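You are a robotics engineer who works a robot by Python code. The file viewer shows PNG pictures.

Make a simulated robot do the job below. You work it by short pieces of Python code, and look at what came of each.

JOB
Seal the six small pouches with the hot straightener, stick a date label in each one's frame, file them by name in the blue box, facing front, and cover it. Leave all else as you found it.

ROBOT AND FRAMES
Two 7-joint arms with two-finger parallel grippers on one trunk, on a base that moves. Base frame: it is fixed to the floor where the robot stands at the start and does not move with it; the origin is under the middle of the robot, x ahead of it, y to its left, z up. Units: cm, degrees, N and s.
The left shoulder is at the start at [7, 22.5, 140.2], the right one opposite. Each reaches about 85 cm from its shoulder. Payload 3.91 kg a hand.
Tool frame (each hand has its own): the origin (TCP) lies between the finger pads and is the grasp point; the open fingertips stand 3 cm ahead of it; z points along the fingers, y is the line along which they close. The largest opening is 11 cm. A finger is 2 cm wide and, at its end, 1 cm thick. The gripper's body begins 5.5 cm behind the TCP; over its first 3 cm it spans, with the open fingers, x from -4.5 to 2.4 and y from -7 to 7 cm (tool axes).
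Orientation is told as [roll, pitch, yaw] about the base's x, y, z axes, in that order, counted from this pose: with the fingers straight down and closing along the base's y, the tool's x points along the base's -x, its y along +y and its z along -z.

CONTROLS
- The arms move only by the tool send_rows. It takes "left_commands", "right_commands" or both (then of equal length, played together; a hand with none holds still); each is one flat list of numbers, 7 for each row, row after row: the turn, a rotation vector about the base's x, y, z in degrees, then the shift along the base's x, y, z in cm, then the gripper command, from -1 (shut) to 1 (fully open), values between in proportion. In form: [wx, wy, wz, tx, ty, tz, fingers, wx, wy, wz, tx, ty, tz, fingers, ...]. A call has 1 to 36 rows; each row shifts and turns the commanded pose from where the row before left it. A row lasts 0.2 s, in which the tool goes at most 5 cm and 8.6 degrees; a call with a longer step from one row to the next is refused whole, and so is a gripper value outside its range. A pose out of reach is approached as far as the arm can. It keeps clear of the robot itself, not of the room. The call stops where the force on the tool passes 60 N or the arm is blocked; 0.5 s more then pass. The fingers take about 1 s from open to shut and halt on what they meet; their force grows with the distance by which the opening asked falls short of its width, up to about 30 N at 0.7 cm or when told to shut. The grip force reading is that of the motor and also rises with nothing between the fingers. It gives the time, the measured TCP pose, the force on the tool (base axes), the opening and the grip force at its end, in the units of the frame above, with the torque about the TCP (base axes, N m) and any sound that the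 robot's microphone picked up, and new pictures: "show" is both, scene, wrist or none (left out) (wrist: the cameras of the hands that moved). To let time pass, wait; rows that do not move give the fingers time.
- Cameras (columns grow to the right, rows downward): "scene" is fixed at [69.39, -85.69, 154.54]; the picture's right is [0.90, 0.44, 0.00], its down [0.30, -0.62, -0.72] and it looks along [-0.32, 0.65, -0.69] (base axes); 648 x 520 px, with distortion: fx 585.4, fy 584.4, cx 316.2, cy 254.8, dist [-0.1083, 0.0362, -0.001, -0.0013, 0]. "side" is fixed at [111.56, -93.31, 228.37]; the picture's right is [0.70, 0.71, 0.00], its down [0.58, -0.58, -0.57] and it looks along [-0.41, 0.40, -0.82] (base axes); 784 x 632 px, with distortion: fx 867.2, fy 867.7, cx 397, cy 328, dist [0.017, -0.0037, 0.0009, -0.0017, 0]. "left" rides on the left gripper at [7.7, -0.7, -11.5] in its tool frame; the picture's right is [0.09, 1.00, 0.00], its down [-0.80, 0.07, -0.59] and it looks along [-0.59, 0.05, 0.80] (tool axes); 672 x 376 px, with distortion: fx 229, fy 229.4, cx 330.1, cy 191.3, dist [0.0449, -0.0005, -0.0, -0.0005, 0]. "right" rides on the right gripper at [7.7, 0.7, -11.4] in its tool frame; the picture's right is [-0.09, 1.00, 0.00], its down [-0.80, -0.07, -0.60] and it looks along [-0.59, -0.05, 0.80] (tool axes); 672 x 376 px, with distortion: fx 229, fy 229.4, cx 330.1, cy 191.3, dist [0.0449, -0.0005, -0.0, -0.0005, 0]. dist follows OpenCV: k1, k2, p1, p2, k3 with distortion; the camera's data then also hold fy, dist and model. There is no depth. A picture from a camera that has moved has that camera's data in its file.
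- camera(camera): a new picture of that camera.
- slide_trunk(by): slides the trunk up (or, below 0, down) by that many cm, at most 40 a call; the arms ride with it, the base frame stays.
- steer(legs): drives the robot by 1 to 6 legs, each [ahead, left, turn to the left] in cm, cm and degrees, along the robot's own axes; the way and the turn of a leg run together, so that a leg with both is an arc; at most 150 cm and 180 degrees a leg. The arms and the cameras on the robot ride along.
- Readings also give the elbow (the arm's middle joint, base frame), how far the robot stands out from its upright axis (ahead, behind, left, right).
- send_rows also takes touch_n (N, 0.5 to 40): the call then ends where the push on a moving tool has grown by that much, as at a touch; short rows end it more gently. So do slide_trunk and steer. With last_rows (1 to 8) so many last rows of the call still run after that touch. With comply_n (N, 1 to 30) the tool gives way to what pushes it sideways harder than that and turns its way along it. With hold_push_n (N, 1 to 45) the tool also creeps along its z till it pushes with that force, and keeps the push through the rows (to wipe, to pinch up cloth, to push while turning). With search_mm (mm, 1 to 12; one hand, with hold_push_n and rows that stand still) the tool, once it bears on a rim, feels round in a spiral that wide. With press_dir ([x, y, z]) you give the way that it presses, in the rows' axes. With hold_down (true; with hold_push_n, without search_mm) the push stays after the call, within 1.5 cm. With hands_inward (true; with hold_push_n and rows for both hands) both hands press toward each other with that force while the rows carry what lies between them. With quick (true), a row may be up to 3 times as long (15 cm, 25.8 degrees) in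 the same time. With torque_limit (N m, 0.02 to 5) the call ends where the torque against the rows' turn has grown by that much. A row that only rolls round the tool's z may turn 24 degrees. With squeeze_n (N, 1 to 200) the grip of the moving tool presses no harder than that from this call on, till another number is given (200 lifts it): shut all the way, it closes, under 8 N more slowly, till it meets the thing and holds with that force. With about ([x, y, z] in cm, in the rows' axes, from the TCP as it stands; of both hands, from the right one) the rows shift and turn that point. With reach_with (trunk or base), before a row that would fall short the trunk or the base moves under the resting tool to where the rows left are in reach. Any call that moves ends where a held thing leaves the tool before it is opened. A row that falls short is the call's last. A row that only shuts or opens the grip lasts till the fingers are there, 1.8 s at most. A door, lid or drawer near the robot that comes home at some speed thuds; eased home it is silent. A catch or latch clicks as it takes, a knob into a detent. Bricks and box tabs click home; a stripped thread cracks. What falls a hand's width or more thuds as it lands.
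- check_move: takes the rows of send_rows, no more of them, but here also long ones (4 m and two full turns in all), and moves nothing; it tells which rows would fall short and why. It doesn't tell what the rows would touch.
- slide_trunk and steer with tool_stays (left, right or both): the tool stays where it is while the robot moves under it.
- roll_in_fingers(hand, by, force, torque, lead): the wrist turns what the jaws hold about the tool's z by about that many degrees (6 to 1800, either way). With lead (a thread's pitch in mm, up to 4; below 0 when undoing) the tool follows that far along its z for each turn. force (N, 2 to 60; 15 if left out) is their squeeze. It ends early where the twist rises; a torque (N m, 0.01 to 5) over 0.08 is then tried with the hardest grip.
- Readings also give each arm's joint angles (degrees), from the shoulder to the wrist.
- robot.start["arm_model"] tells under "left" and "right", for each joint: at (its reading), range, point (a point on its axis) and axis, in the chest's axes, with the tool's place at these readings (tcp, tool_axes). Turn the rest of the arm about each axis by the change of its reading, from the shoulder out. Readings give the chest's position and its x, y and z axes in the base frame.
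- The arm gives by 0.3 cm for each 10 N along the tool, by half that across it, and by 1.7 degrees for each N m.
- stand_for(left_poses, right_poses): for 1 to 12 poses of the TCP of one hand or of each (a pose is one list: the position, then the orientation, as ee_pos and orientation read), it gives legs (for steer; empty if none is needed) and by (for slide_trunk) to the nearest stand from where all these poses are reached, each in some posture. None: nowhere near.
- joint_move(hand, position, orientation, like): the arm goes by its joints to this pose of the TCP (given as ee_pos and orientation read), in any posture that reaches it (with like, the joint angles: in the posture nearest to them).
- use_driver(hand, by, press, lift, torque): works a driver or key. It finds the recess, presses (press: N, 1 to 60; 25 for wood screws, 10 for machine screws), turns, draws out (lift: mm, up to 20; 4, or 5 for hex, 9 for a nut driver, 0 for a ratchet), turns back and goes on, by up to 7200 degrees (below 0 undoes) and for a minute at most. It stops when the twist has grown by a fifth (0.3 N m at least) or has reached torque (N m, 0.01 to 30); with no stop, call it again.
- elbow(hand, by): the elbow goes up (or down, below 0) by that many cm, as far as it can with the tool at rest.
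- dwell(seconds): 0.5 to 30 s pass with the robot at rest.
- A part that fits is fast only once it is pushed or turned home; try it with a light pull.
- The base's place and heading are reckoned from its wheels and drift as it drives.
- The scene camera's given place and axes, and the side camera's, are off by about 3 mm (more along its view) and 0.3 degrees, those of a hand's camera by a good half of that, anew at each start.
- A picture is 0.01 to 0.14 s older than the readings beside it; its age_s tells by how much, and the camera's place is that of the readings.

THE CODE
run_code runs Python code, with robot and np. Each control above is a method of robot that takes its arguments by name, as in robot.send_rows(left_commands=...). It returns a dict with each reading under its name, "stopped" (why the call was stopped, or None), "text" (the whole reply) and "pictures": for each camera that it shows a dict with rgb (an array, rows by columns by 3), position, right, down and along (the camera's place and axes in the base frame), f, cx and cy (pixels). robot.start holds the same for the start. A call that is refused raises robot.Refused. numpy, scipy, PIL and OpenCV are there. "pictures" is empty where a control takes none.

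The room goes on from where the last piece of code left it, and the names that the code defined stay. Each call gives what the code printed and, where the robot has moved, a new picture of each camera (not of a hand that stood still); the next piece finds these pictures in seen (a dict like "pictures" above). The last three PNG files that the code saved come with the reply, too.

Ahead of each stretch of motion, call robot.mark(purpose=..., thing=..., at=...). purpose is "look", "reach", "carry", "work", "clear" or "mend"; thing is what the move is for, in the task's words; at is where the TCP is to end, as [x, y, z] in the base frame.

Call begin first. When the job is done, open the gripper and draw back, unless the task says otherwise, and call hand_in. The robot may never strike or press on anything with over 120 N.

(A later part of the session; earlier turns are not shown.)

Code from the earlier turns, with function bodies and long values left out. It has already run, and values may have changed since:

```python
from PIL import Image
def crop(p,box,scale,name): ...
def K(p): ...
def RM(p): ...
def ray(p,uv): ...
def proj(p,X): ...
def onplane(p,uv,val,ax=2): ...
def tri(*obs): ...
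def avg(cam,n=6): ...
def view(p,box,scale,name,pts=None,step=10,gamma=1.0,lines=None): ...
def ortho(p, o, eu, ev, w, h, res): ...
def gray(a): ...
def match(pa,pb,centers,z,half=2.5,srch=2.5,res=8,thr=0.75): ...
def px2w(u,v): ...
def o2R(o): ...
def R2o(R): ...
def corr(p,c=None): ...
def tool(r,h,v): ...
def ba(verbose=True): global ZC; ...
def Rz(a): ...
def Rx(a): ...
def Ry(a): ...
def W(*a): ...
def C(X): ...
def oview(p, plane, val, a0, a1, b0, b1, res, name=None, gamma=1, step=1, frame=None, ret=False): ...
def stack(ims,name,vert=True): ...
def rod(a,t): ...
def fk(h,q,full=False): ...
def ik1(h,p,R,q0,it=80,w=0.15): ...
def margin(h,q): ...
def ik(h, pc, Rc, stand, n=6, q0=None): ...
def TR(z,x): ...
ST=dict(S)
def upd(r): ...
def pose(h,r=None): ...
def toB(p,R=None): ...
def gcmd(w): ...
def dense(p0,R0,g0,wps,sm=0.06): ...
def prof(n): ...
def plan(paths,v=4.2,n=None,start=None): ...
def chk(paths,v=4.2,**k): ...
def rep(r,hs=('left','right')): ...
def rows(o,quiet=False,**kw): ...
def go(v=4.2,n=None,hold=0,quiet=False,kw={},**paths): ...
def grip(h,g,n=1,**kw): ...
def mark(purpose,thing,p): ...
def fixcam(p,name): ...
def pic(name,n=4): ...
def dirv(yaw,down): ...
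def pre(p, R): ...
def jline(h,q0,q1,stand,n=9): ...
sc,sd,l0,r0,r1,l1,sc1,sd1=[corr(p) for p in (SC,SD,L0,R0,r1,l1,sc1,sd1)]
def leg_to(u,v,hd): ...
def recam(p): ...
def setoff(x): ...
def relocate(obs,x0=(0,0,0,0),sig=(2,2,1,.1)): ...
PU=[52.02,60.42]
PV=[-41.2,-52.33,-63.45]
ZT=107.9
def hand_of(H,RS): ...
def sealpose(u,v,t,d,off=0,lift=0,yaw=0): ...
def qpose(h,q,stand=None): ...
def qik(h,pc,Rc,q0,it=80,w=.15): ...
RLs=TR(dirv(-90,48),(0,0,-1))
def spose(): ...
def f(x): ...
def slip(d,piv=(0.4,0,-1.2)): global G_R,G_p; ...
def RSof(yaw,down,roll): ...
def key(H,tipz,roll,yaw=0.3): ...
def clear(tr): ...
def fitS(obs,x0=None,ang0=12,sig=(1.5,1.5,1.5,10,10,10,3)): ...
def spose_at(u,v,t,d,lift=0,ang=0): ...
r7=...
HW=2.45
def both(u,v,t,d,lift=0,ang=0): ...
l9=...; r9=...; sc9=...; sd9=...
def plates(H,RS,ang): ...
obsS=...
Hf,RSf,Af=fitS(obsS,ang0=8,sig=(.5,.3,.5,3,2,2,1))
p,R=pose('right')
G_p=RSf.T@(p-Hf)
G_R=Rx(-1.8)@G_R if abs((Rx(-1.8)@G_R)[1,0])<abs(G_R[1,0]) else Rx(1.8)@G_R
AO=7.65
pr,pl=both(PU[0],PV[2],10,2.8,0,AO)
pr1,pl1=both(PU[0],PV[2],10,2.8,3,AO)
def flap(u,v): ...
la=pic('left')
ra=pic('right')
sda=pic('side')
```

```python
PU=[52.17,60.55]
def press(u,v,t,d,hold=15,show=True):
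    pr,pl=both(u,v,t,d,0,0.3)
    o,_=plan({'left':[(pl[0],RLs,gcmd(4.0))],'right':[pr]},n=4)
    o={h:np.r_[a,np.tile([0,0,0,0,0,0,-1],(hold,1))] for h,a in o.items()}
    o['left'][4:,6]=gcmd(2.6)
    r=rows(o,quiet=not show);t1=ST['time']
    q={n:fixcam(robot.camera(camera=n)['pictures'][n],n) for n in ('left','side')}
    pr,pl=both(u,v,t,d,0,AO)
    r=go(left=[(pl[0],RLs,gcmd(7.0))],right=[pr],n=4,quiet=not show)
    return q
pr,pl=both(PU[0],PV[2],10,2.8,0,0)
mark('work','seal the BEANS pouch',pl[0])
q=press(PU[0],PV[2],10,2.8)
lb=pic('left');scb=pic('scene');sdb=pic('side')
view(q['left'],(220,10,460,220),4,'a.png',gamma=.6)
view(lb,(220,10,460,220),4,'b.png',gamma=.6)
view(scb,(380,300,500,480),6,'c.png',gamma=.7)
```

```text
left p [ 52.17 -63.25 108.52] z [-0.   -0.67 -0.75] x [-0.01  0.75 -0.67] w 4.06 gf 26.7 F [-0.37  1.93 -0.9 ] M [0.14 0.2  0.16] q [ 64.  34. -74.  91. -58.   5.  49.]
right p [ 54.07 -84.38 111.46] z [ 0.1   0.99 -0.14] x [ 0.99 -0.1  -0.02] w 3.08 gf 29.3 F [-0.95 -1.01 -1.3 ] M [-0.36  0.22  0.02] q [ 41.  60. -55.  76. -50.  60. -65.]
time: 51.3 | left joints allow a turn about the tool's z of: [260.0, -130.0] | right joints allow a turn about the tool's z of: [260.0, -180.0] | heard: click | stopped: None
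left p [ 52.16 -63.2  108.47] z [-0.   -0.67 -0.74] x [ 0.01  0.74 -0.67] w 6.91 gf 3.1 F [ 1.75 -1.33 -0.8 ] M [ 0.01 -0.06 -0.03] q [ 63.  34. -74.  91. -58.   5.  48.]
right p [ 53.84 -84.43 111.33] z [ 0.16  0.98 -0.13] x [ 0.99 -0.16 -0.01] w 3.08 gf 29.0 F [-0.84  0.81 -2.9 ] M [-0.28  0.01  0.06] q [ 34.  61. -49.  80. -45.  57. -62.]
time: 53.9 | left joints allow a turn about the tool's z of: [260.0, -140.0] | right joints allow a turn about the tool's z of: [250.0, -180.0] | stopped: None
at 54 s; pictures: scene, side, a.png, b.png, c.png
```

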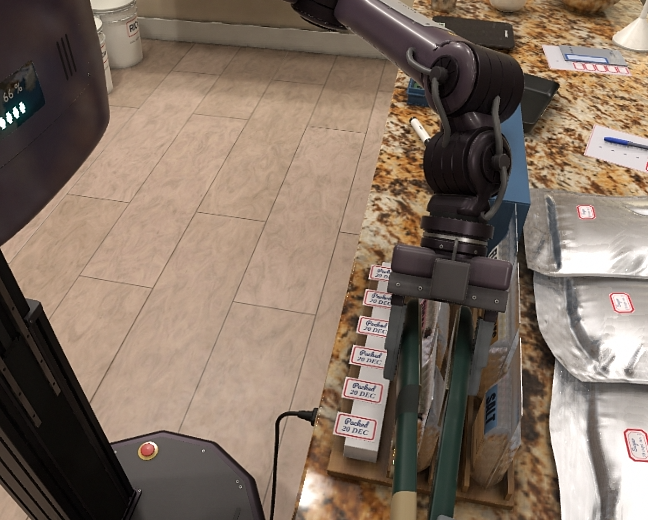

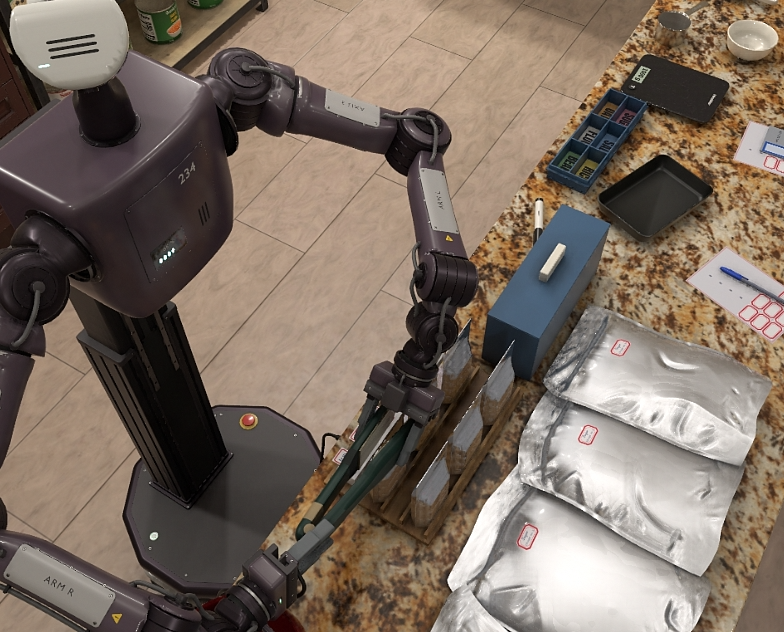

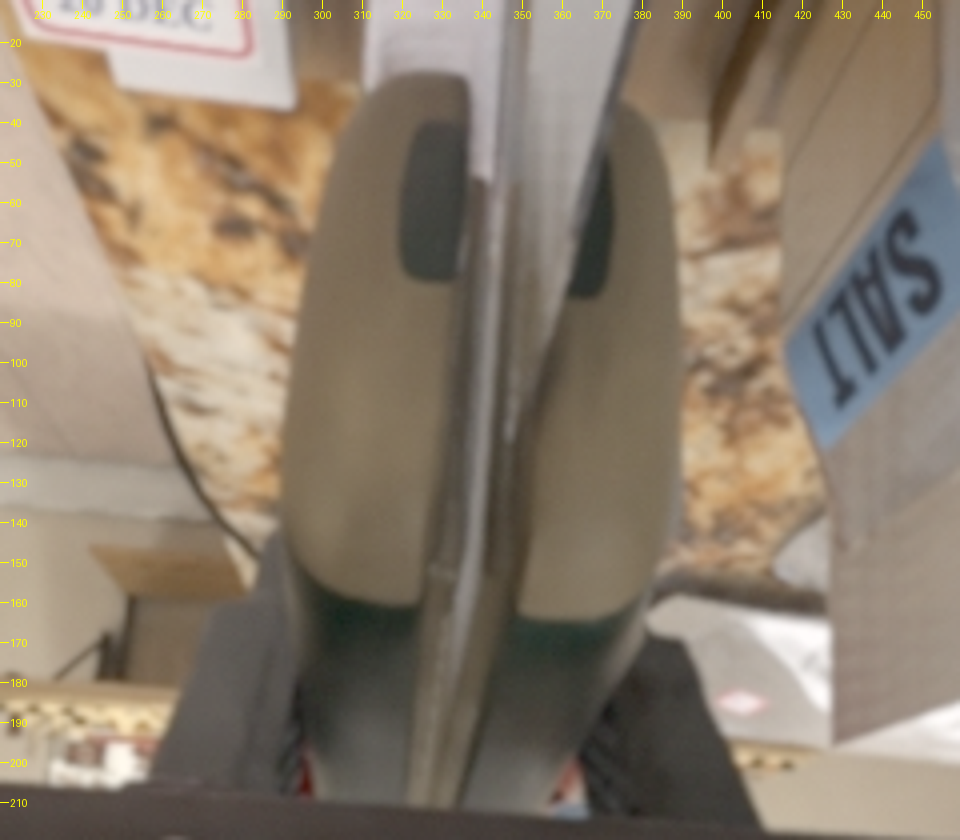

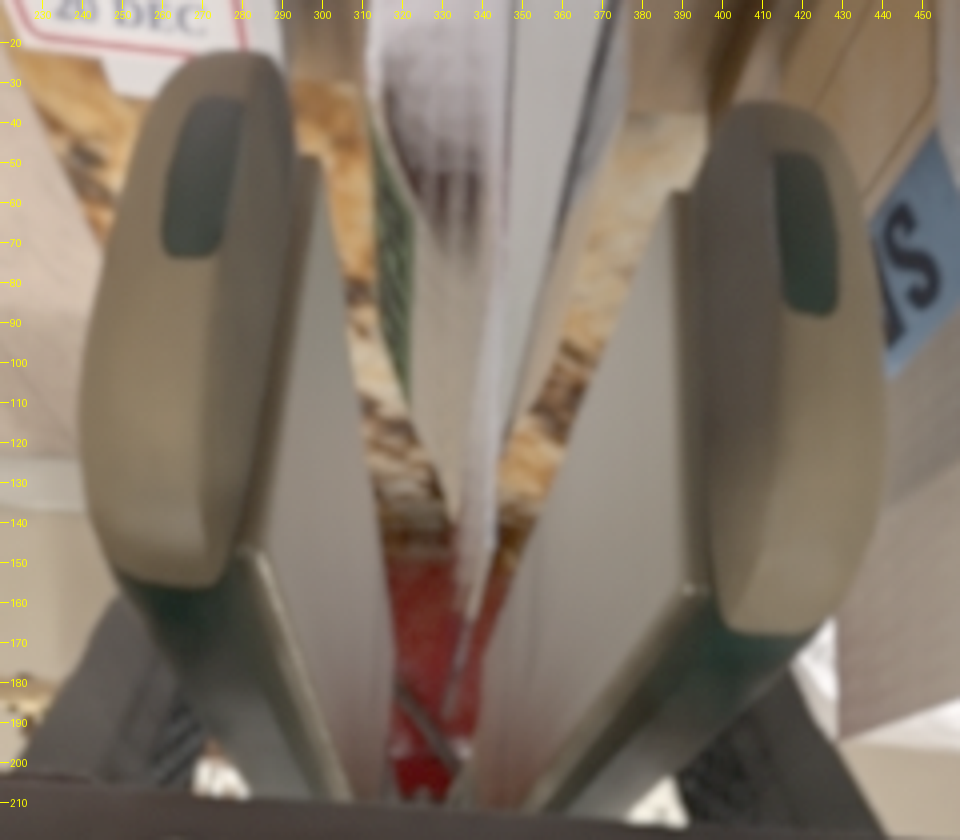

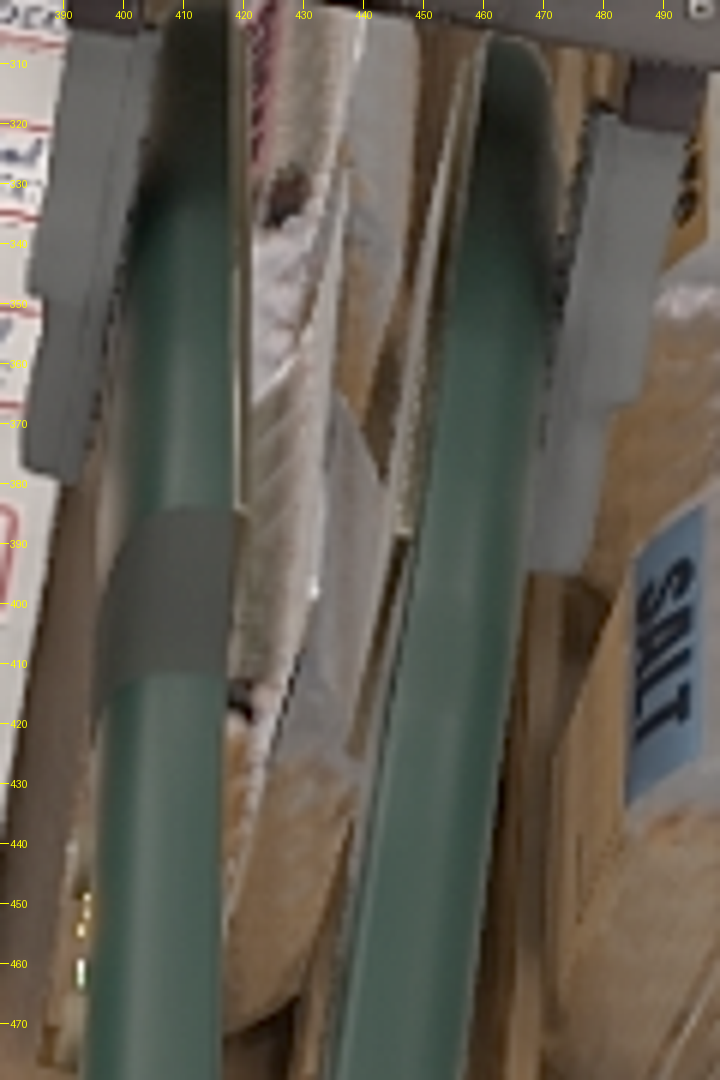

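```python
a1=both(PU[0],PV[2]+.5,10,2.8,3.2,AO);a2=both(PU[0],PV[2]+5.5,10,2.8,4.6,AO)
mark('carry','hot straightener to the SUGAR pouch',a2[0][0])
r=go(left=[a1[1],a2[1]],right=[a1[0],a2[0]],v=3)
lc=pic('left',6);scc=pic('scene',6);rc=pic('right',8);sdc=pic('side',6)
view(rc,(330,60,450,180),9,'a.png',gamma=.7)
stack([oview(rc,'u',52.2,-46,-70,111,100,45,gamma=.7),oview(sdc,'u',52.2,-46,-70,111,100,45,gamma=.7)],'b.png')
view(scc,(380,300,500,480),6,'c.png',gamma=.7)
```

```text
left p [ 52.15 -57.65 113.06] z [-0.   -0.67 -0.74] x [ 0.    0.74 -0.67] w 6.9 gf 2.8 F [ 0.95 -0.32 -0.6 ] M [ 0.   -0.12  0.  ] q [ 66.  43. -69.  97. -64.  10.  49.]
right p [ 53.98 -78.74 116.01] z [ 0.16  0.98 -0.14] x [ 0.99 -0.16 -0.01] w 3.08 gf 29.4 F [-0.87 -0.21 -3.9 ] M [-0.45  0.15  0.07] q [ 31.  60. -41.  91. -42.  47. -52.]
time: 55.8 | left joints allow a turn about the tool's z of: [250.0, -130.0] | right joints allow a turn about the tool's z of: [240.0, -140.0] | stopped: None
at 56 s; pictures: scene, right, left, side, a.png, b.png, c.png
```

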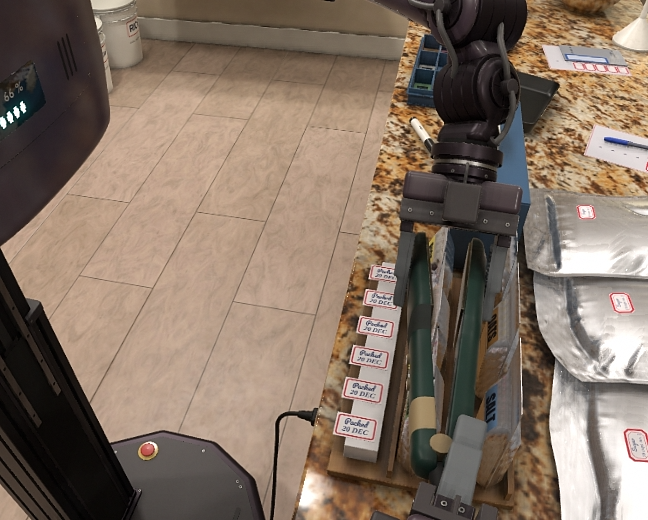

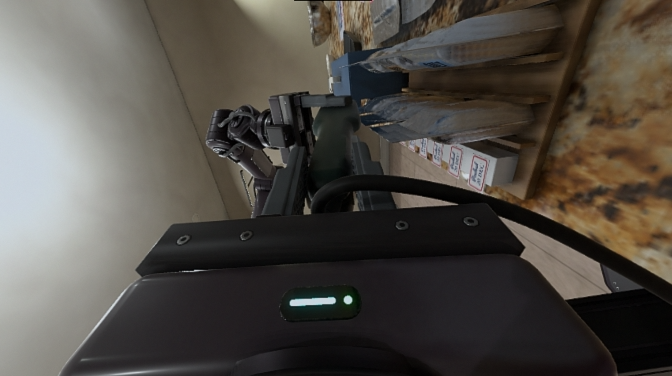

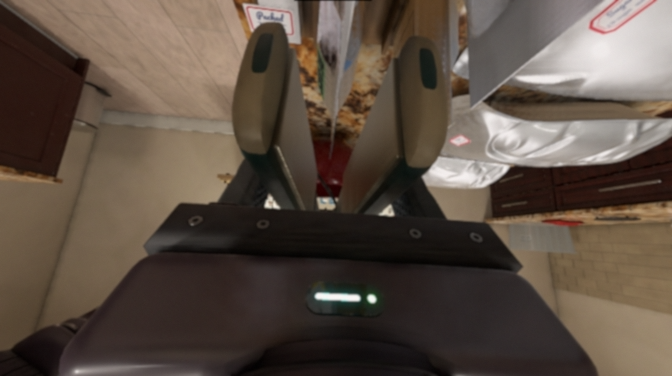

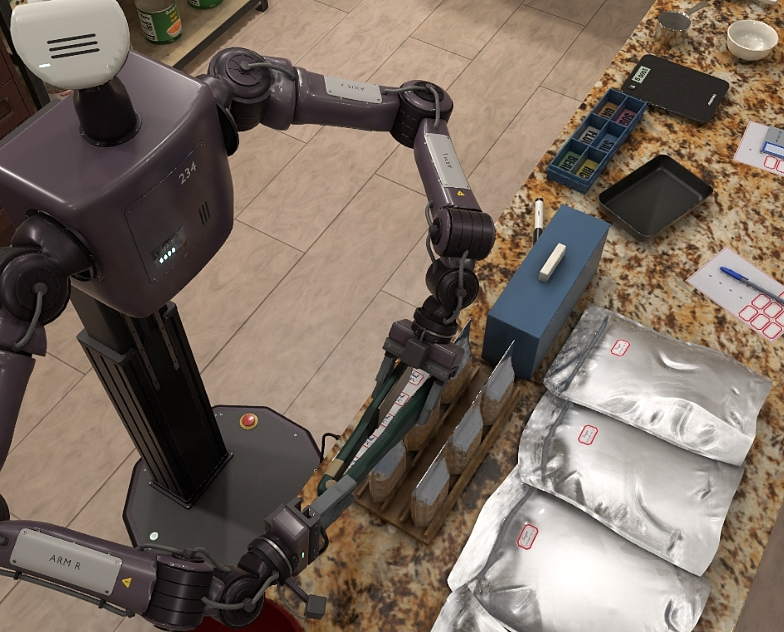

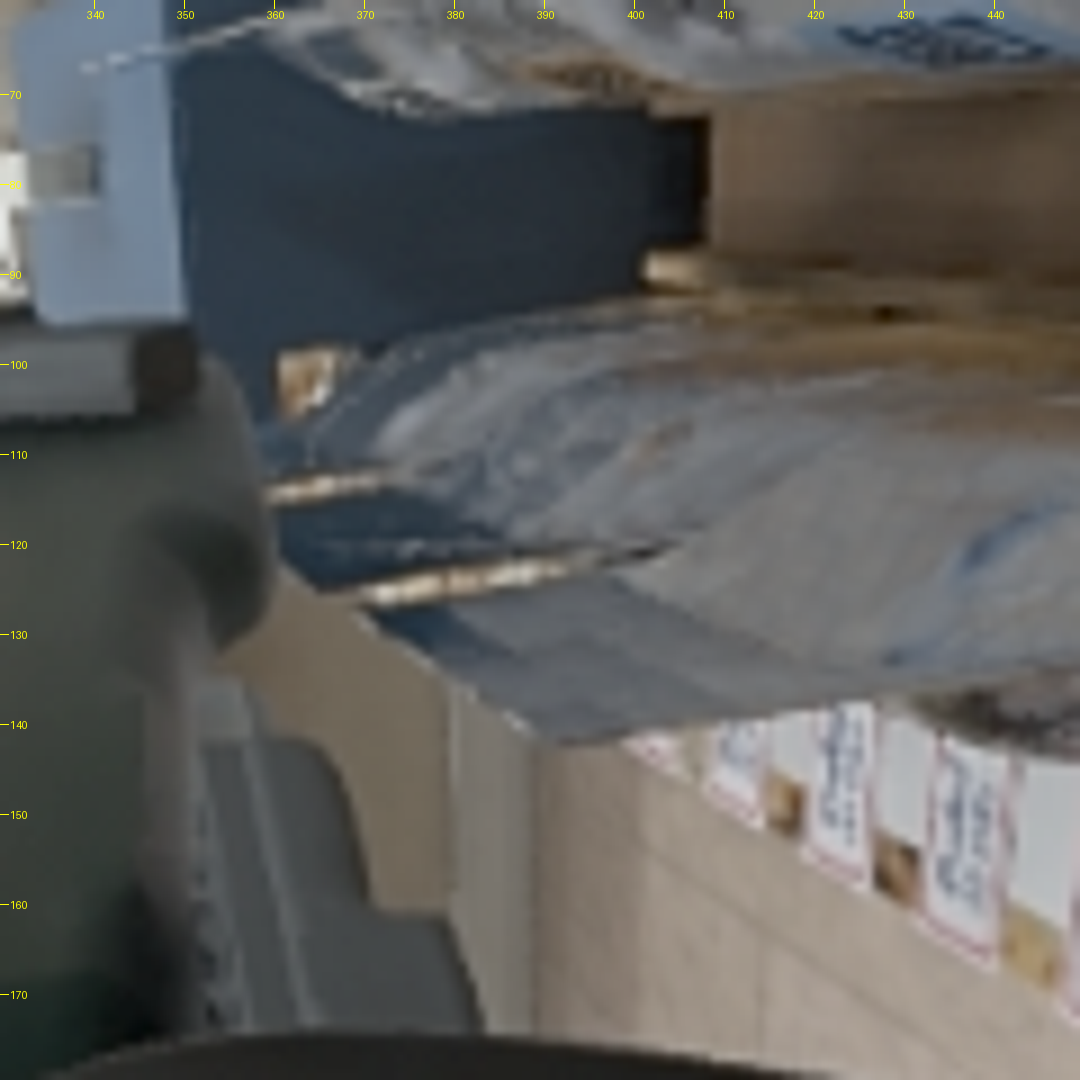

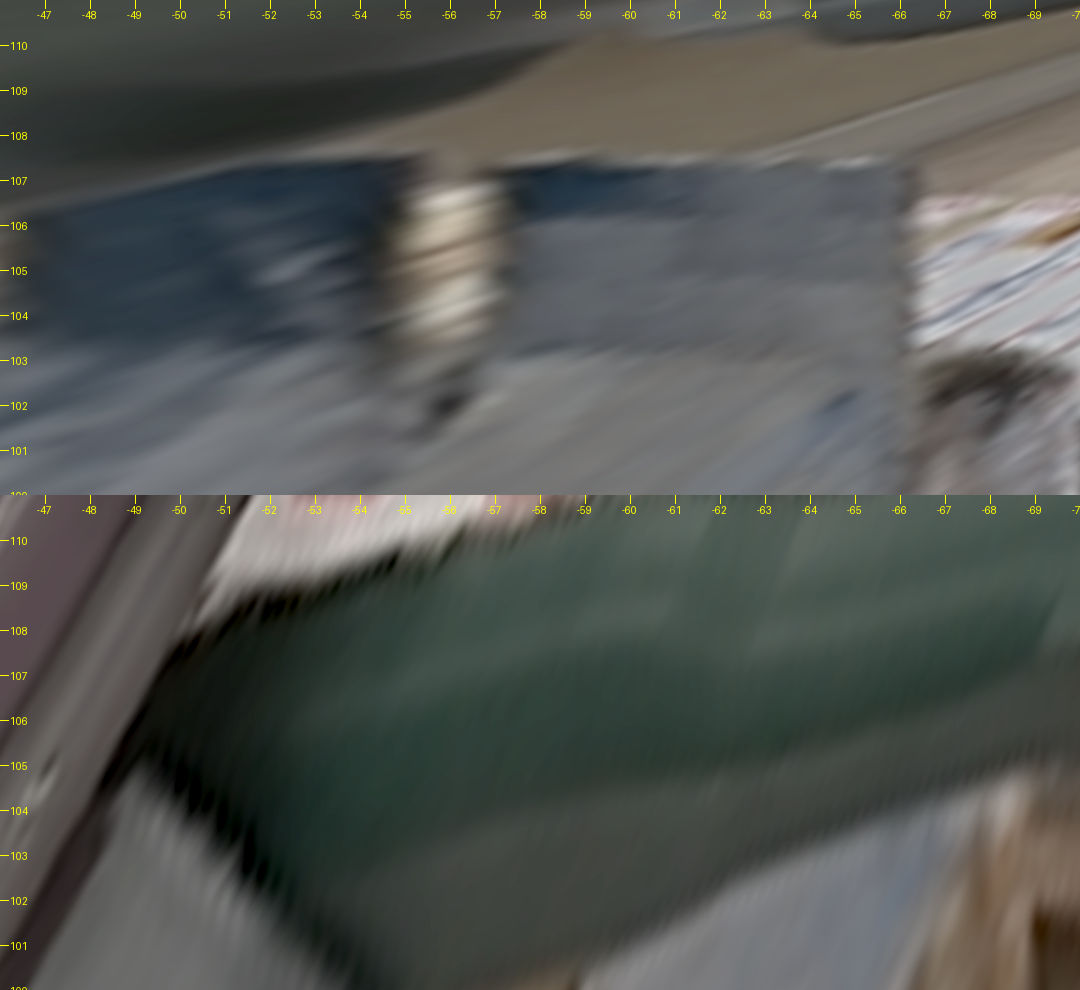

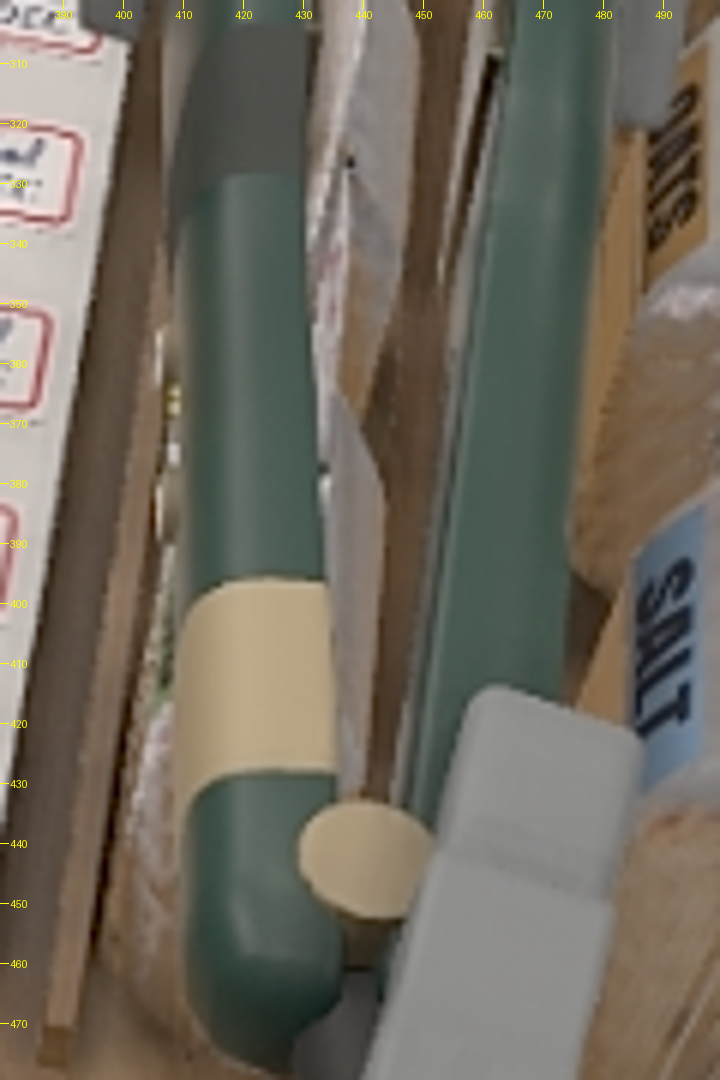

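```python
stack([oview(p,'u',52.0,-50,-72,110,101,50,gamma=.7) for p in (r7,r9,rc)],'a.png')
def zoom(p,box,s,g=.7,lo=None,hi=None):
    a=p['rgb'][box[1]:box[3],box[0]:box[2]].astype(float)
    if lo is not None: a=np.clip((a-lo)/(hi-lo),0,1)*255
    a=(255*(a/255)**g).astype(np.uint8);return Image.fromarray(a).resize((int(a.shape[1]*s),int(a.shape[0]*s)),Image.BICUBIC)
stack([zoom(r9,(345,95,425,155),9,1,20,130),zoom(rc,(345,95,425,155),9,1,20,130)],'b.png',vert=False)
stack([zoom(la,(300,40,380,200),6),zoom(lb,(300,40,380,200),6),zoom(lc,(300,0,380,160),6)],'c.png',vert=False)
```

```text
at 56 s; pictures: a.png, b.png, c.png
```

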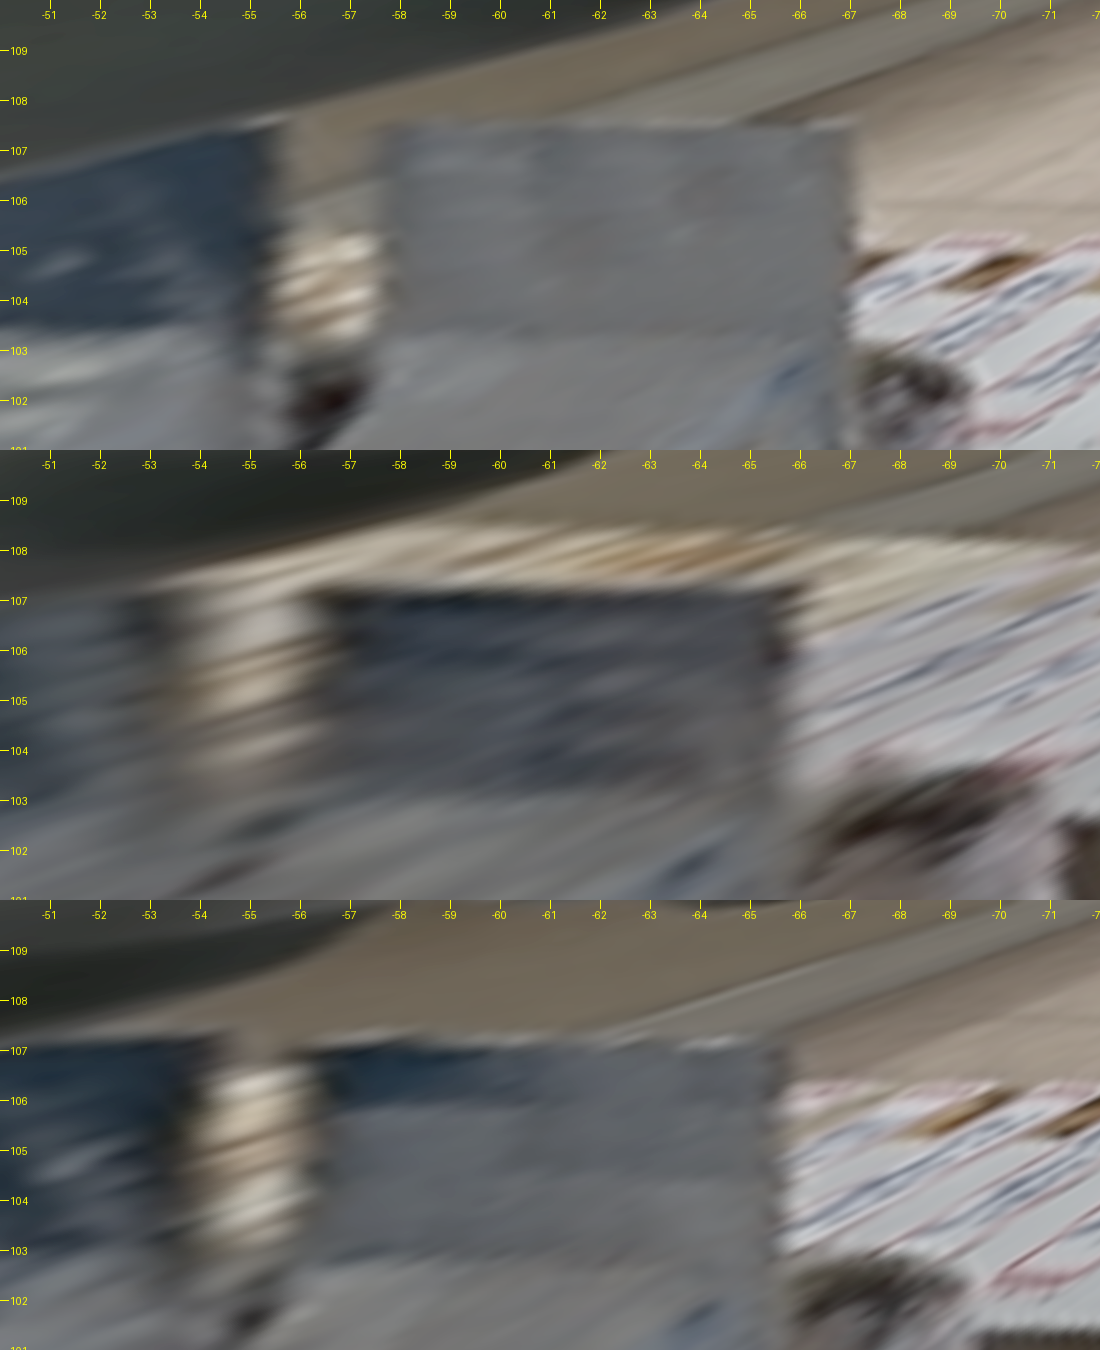

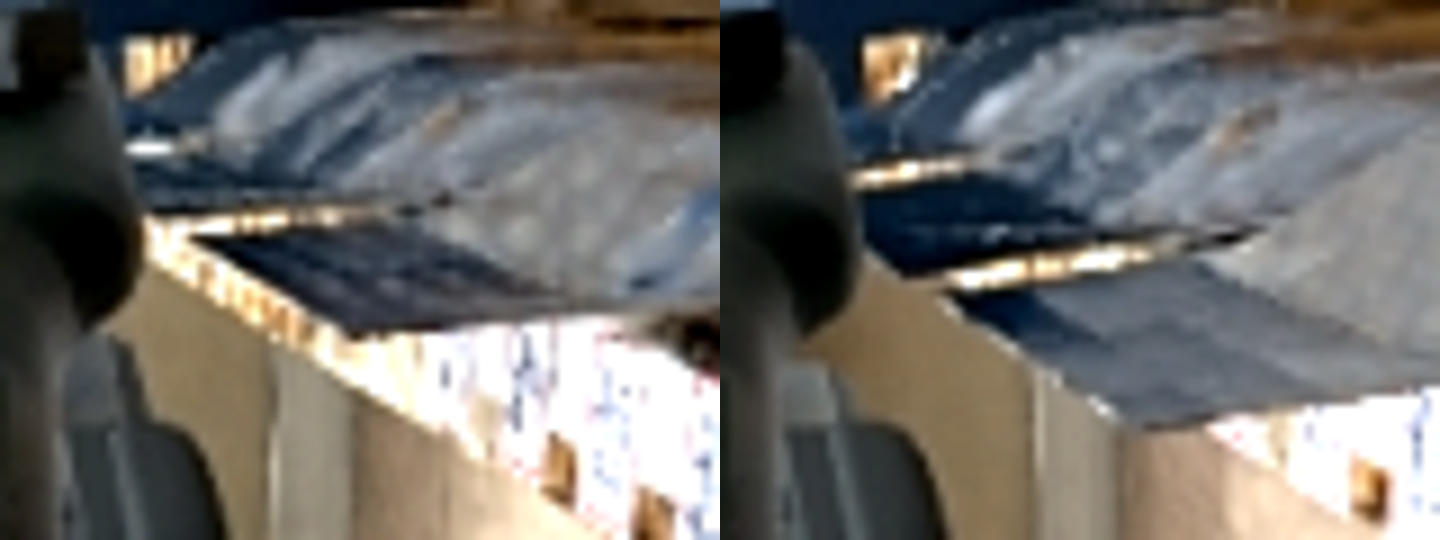

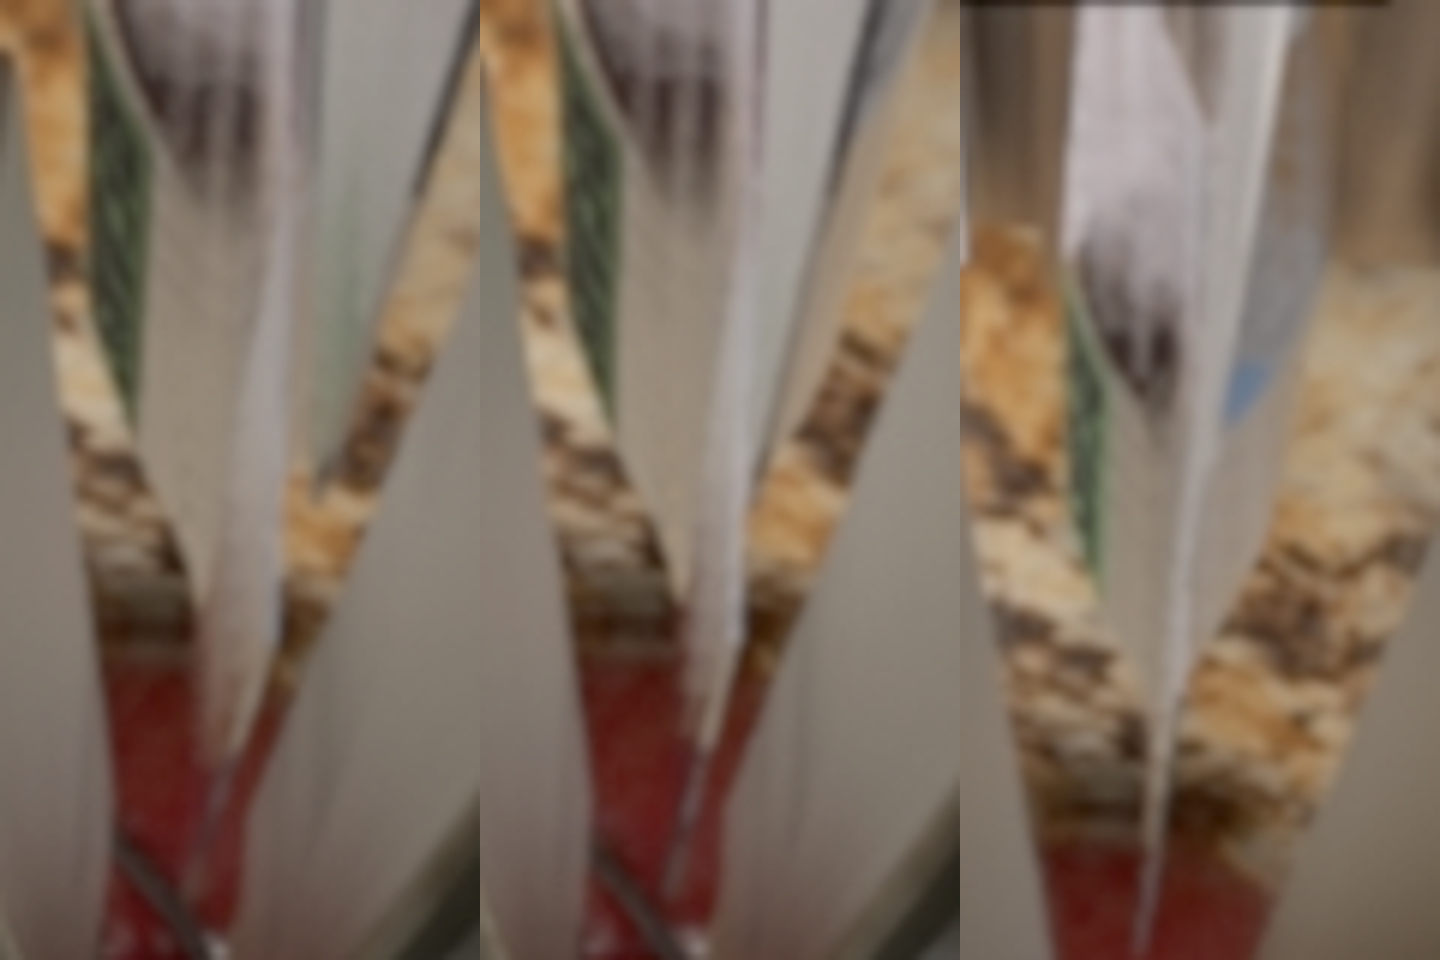

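```python
a2=both(PU[1],PV[2]-.2,10,2.8,4.6,AO);a3=both(PU[1],PV[2]-.2,10,2.8,0,AO)
r=chk({'left':[a2[1],a3[1]],'right':[a2[0],a3[0]]},3)
if 'every row' in r['text']:
    mark('carry','hot straightener to the SALT pouch',a2[0][0])
    r=go(left=[a2[1]],right=[a2[0]],v=3)
    ld=pic('left',8);scd=pic('scene',6);rd=pic('right',8);sdd=pic('side',8)
    view(ld,(100,0,340,200),5,'a.png',gamma=.7)
    stack([oview(ld,'u',52.2,-50,-72,110,101,50,gamma=.7),oview(sdd,'u',52.2,-50,-72,110,101,50,gamma=.7),oview(sd,'u',52.05,-50,-72,110,101,50,gamma=.7)],'b.png')
    stack([zoom(scd,(400,310,460,450),8),zoom(sc,(400,310,460,450),8)],'c.png',vert=False)
```

```text
7 rows: every row is in reach
left p [ 54.43 -59.16 113.37] z [ 0.   -0.67 -0.74] x [ 0.    0.74 -0.67] w 6.97 gf 2.7 F [ 0.45 -0.72 -0.6 ] M [-0.01 -0.03 -0.02] q [ 67.  37. -70.  90. -64.  10.  48.]
right p [ 56.15 -80.39 116.24] z [ 0.16  0.98 -0.14] x [ 0.99 -0.16  0.  ] w 3.07 gf 29.0 F [-0.55  1.15 -4.  ] M [-0.4  -0.02 -0.01] q [ 37.  58. -44.  84. -46.  50. -55.]
time: 57.0 | left joints allow a turn about the tool's z of: [260.0, -130.0] | right joints allow a turn about the tool's z of: [250.0, -180.0] | stopped in row 4 (left hand): the held thing left the tool; the commanded pose is now the measured one | stopped: stopped in row 4 (left hand): the held thing left the tool; the commanded pose is now the measured one
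at 58 s; pictures: scene, right, left, side, a.png, b.png, c.png
```

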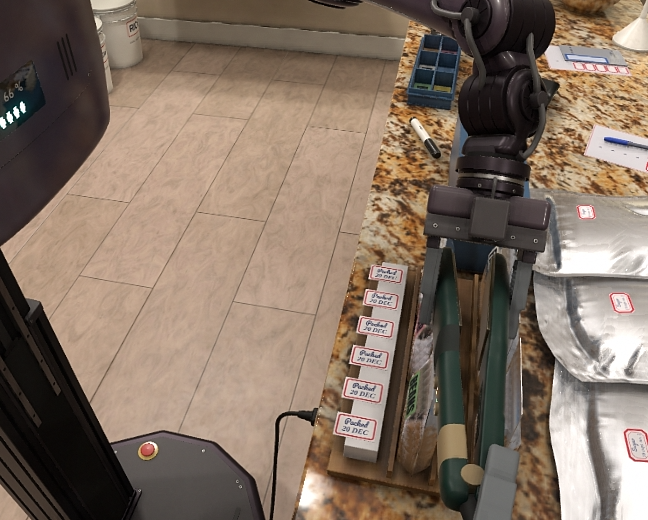

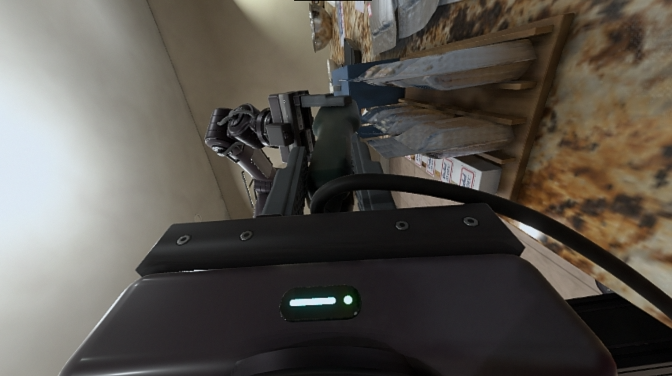

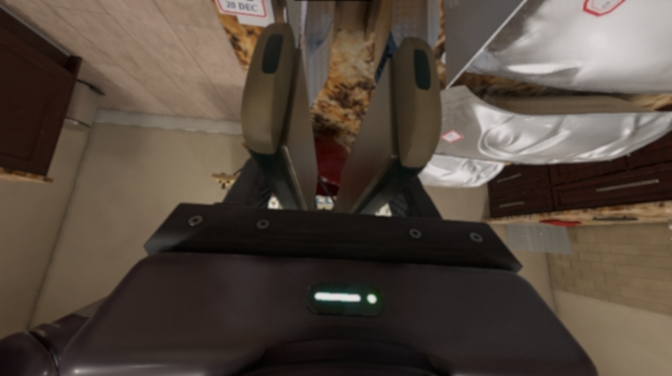

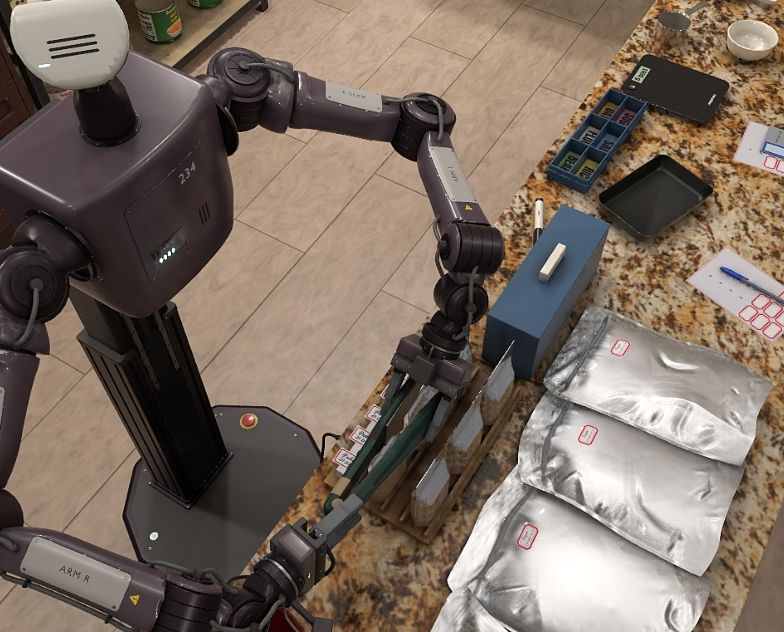

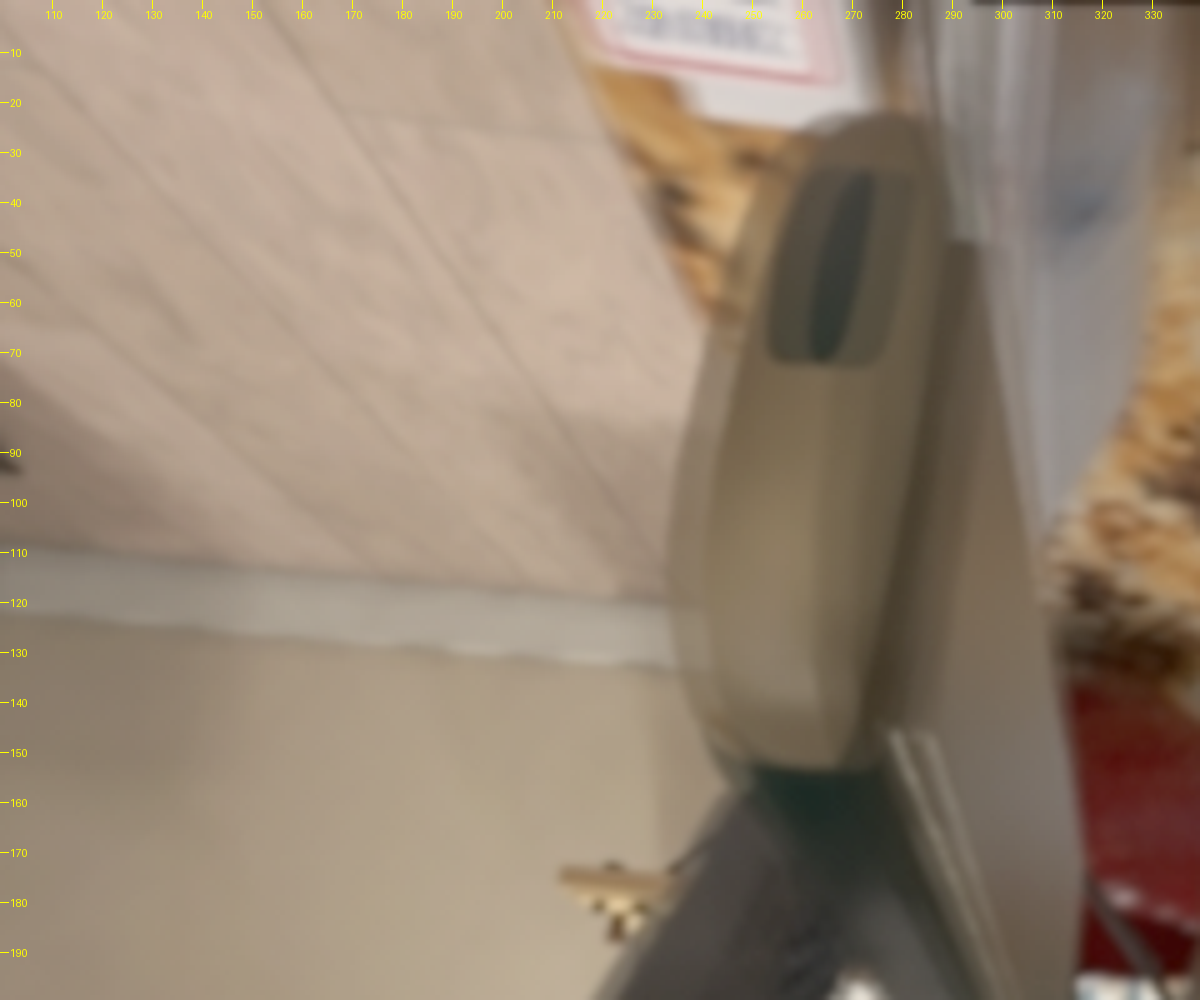

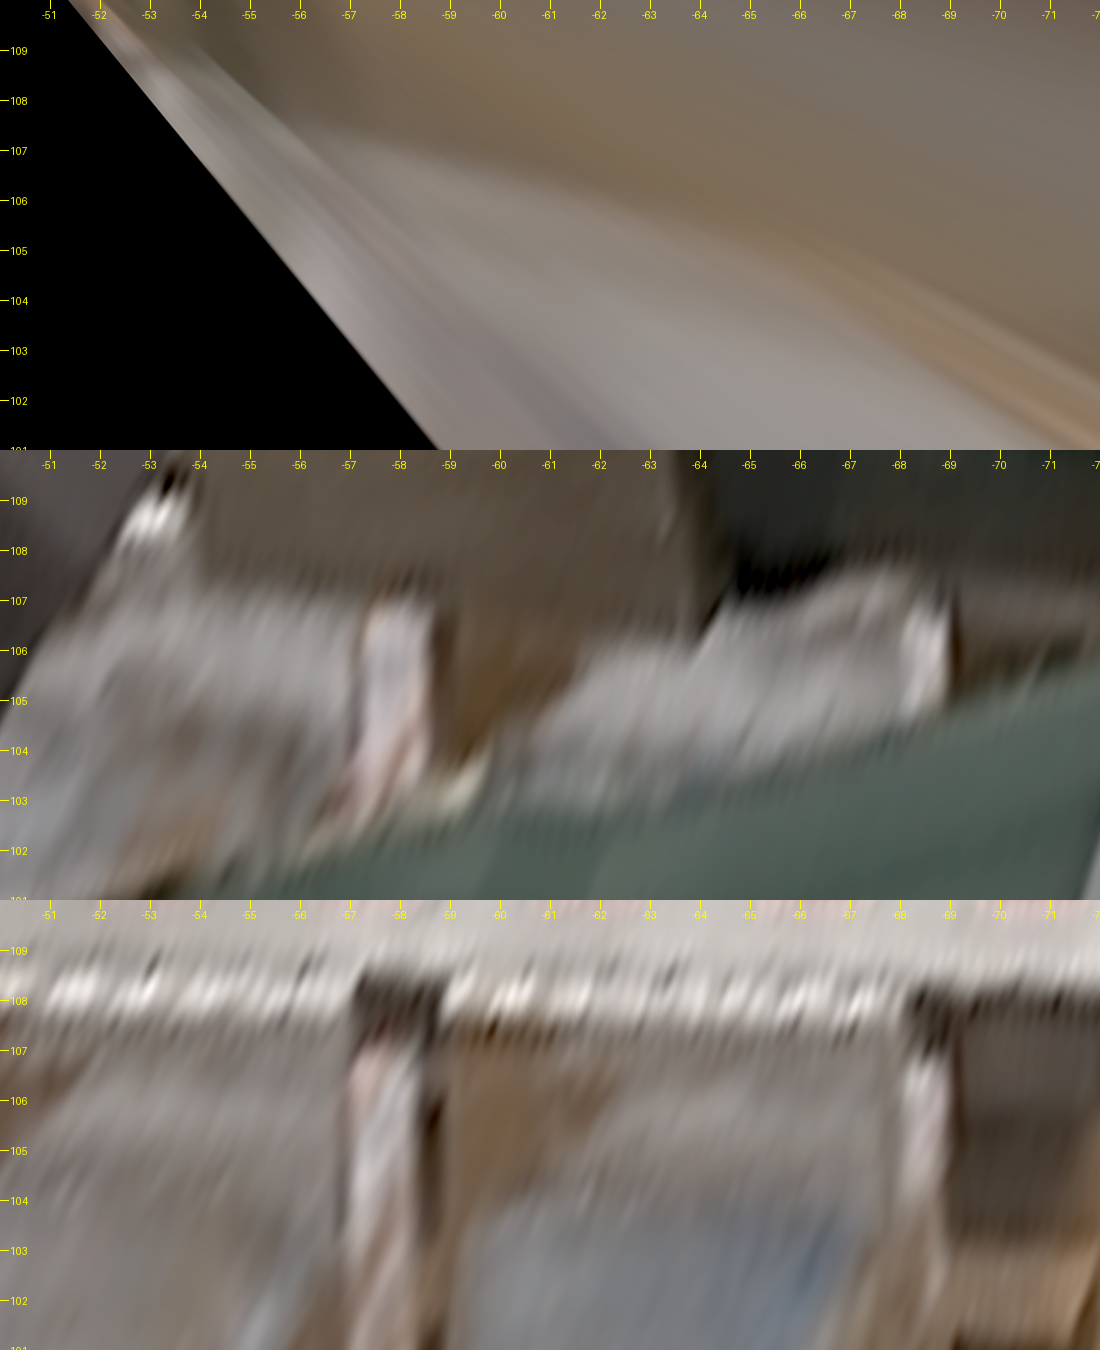

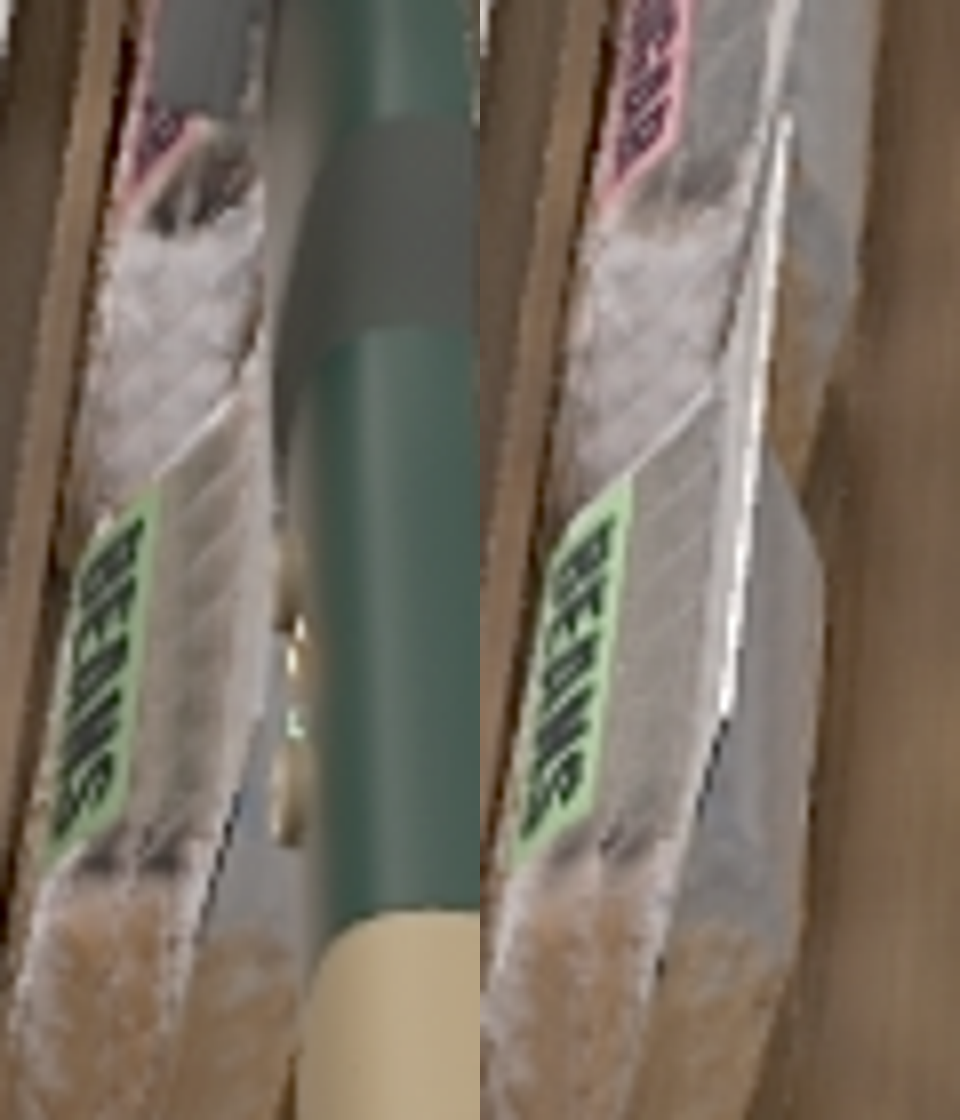

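```python
AO=11.5;WO=9.6
a2=both(PU[1],PV[2]-.2,10,2.8,4.6,AO)
mark('carry','hot straightener to the SALT pouch',a2[0][0])
r=go(left=[(a2[1][0],RLs,gcmd(WO))],right=[a2[0]],v=2.5)
ld=pic('left',8);scd=pic('scene',6);rd=pic('right',8);sdd=pic('side',8)
view(ld,(100,0,460,220),3.6,'a.png',gamma=.7,lines=plates(*spose(),AO)+[flap(PU[1],PV[2])])
stack([oview(ld,'u',52.2,-50,-72,110,101,50,gamma=.7),oview(sdd,'u',52.2,-50,-72,110,101,50,gamma=.7),oview(rd,'u',52.2,-50,-72,110,101,50,gamma=.7)],'b.png')
stack([zoom(scd,(400,310,460,450),8),zoom(sc,(400,310,460,450),8)],'c.png',vert=False)
```

```text
left p [ 60.76 -63.58 112.83] z [-0.01 -0.67 -0.74] x [-0.01  0.74 -0.67] w 9.52 gf 0.1 F [ 0.34 -0.28 -0.1 ] M [ 0.03 -0.01  0.01] q [ 73.  23. -74.  68. -65.  14.  42.]
right p [ 62.6  -85.04 115.63] z [ 0.19  0.97 -0.14] x [ 0.98 -0.19 -0.01] w 3.07 gf 28.4 F [ 0.01 -0.82 -4.3 ] M [-0.5   0.03  0.01] q [ 56.  51. -60.  61. -53.  60. -63.]
time: 59.8 | left joints allow a turn about the tool's z of: [260.0, -140.0] | right joints allow a turn about the tool's z of: [260.0, -210.0] | stopped: None
at 60 s; pictures: scene, right, left, side, a.png, b.png, c.png
```

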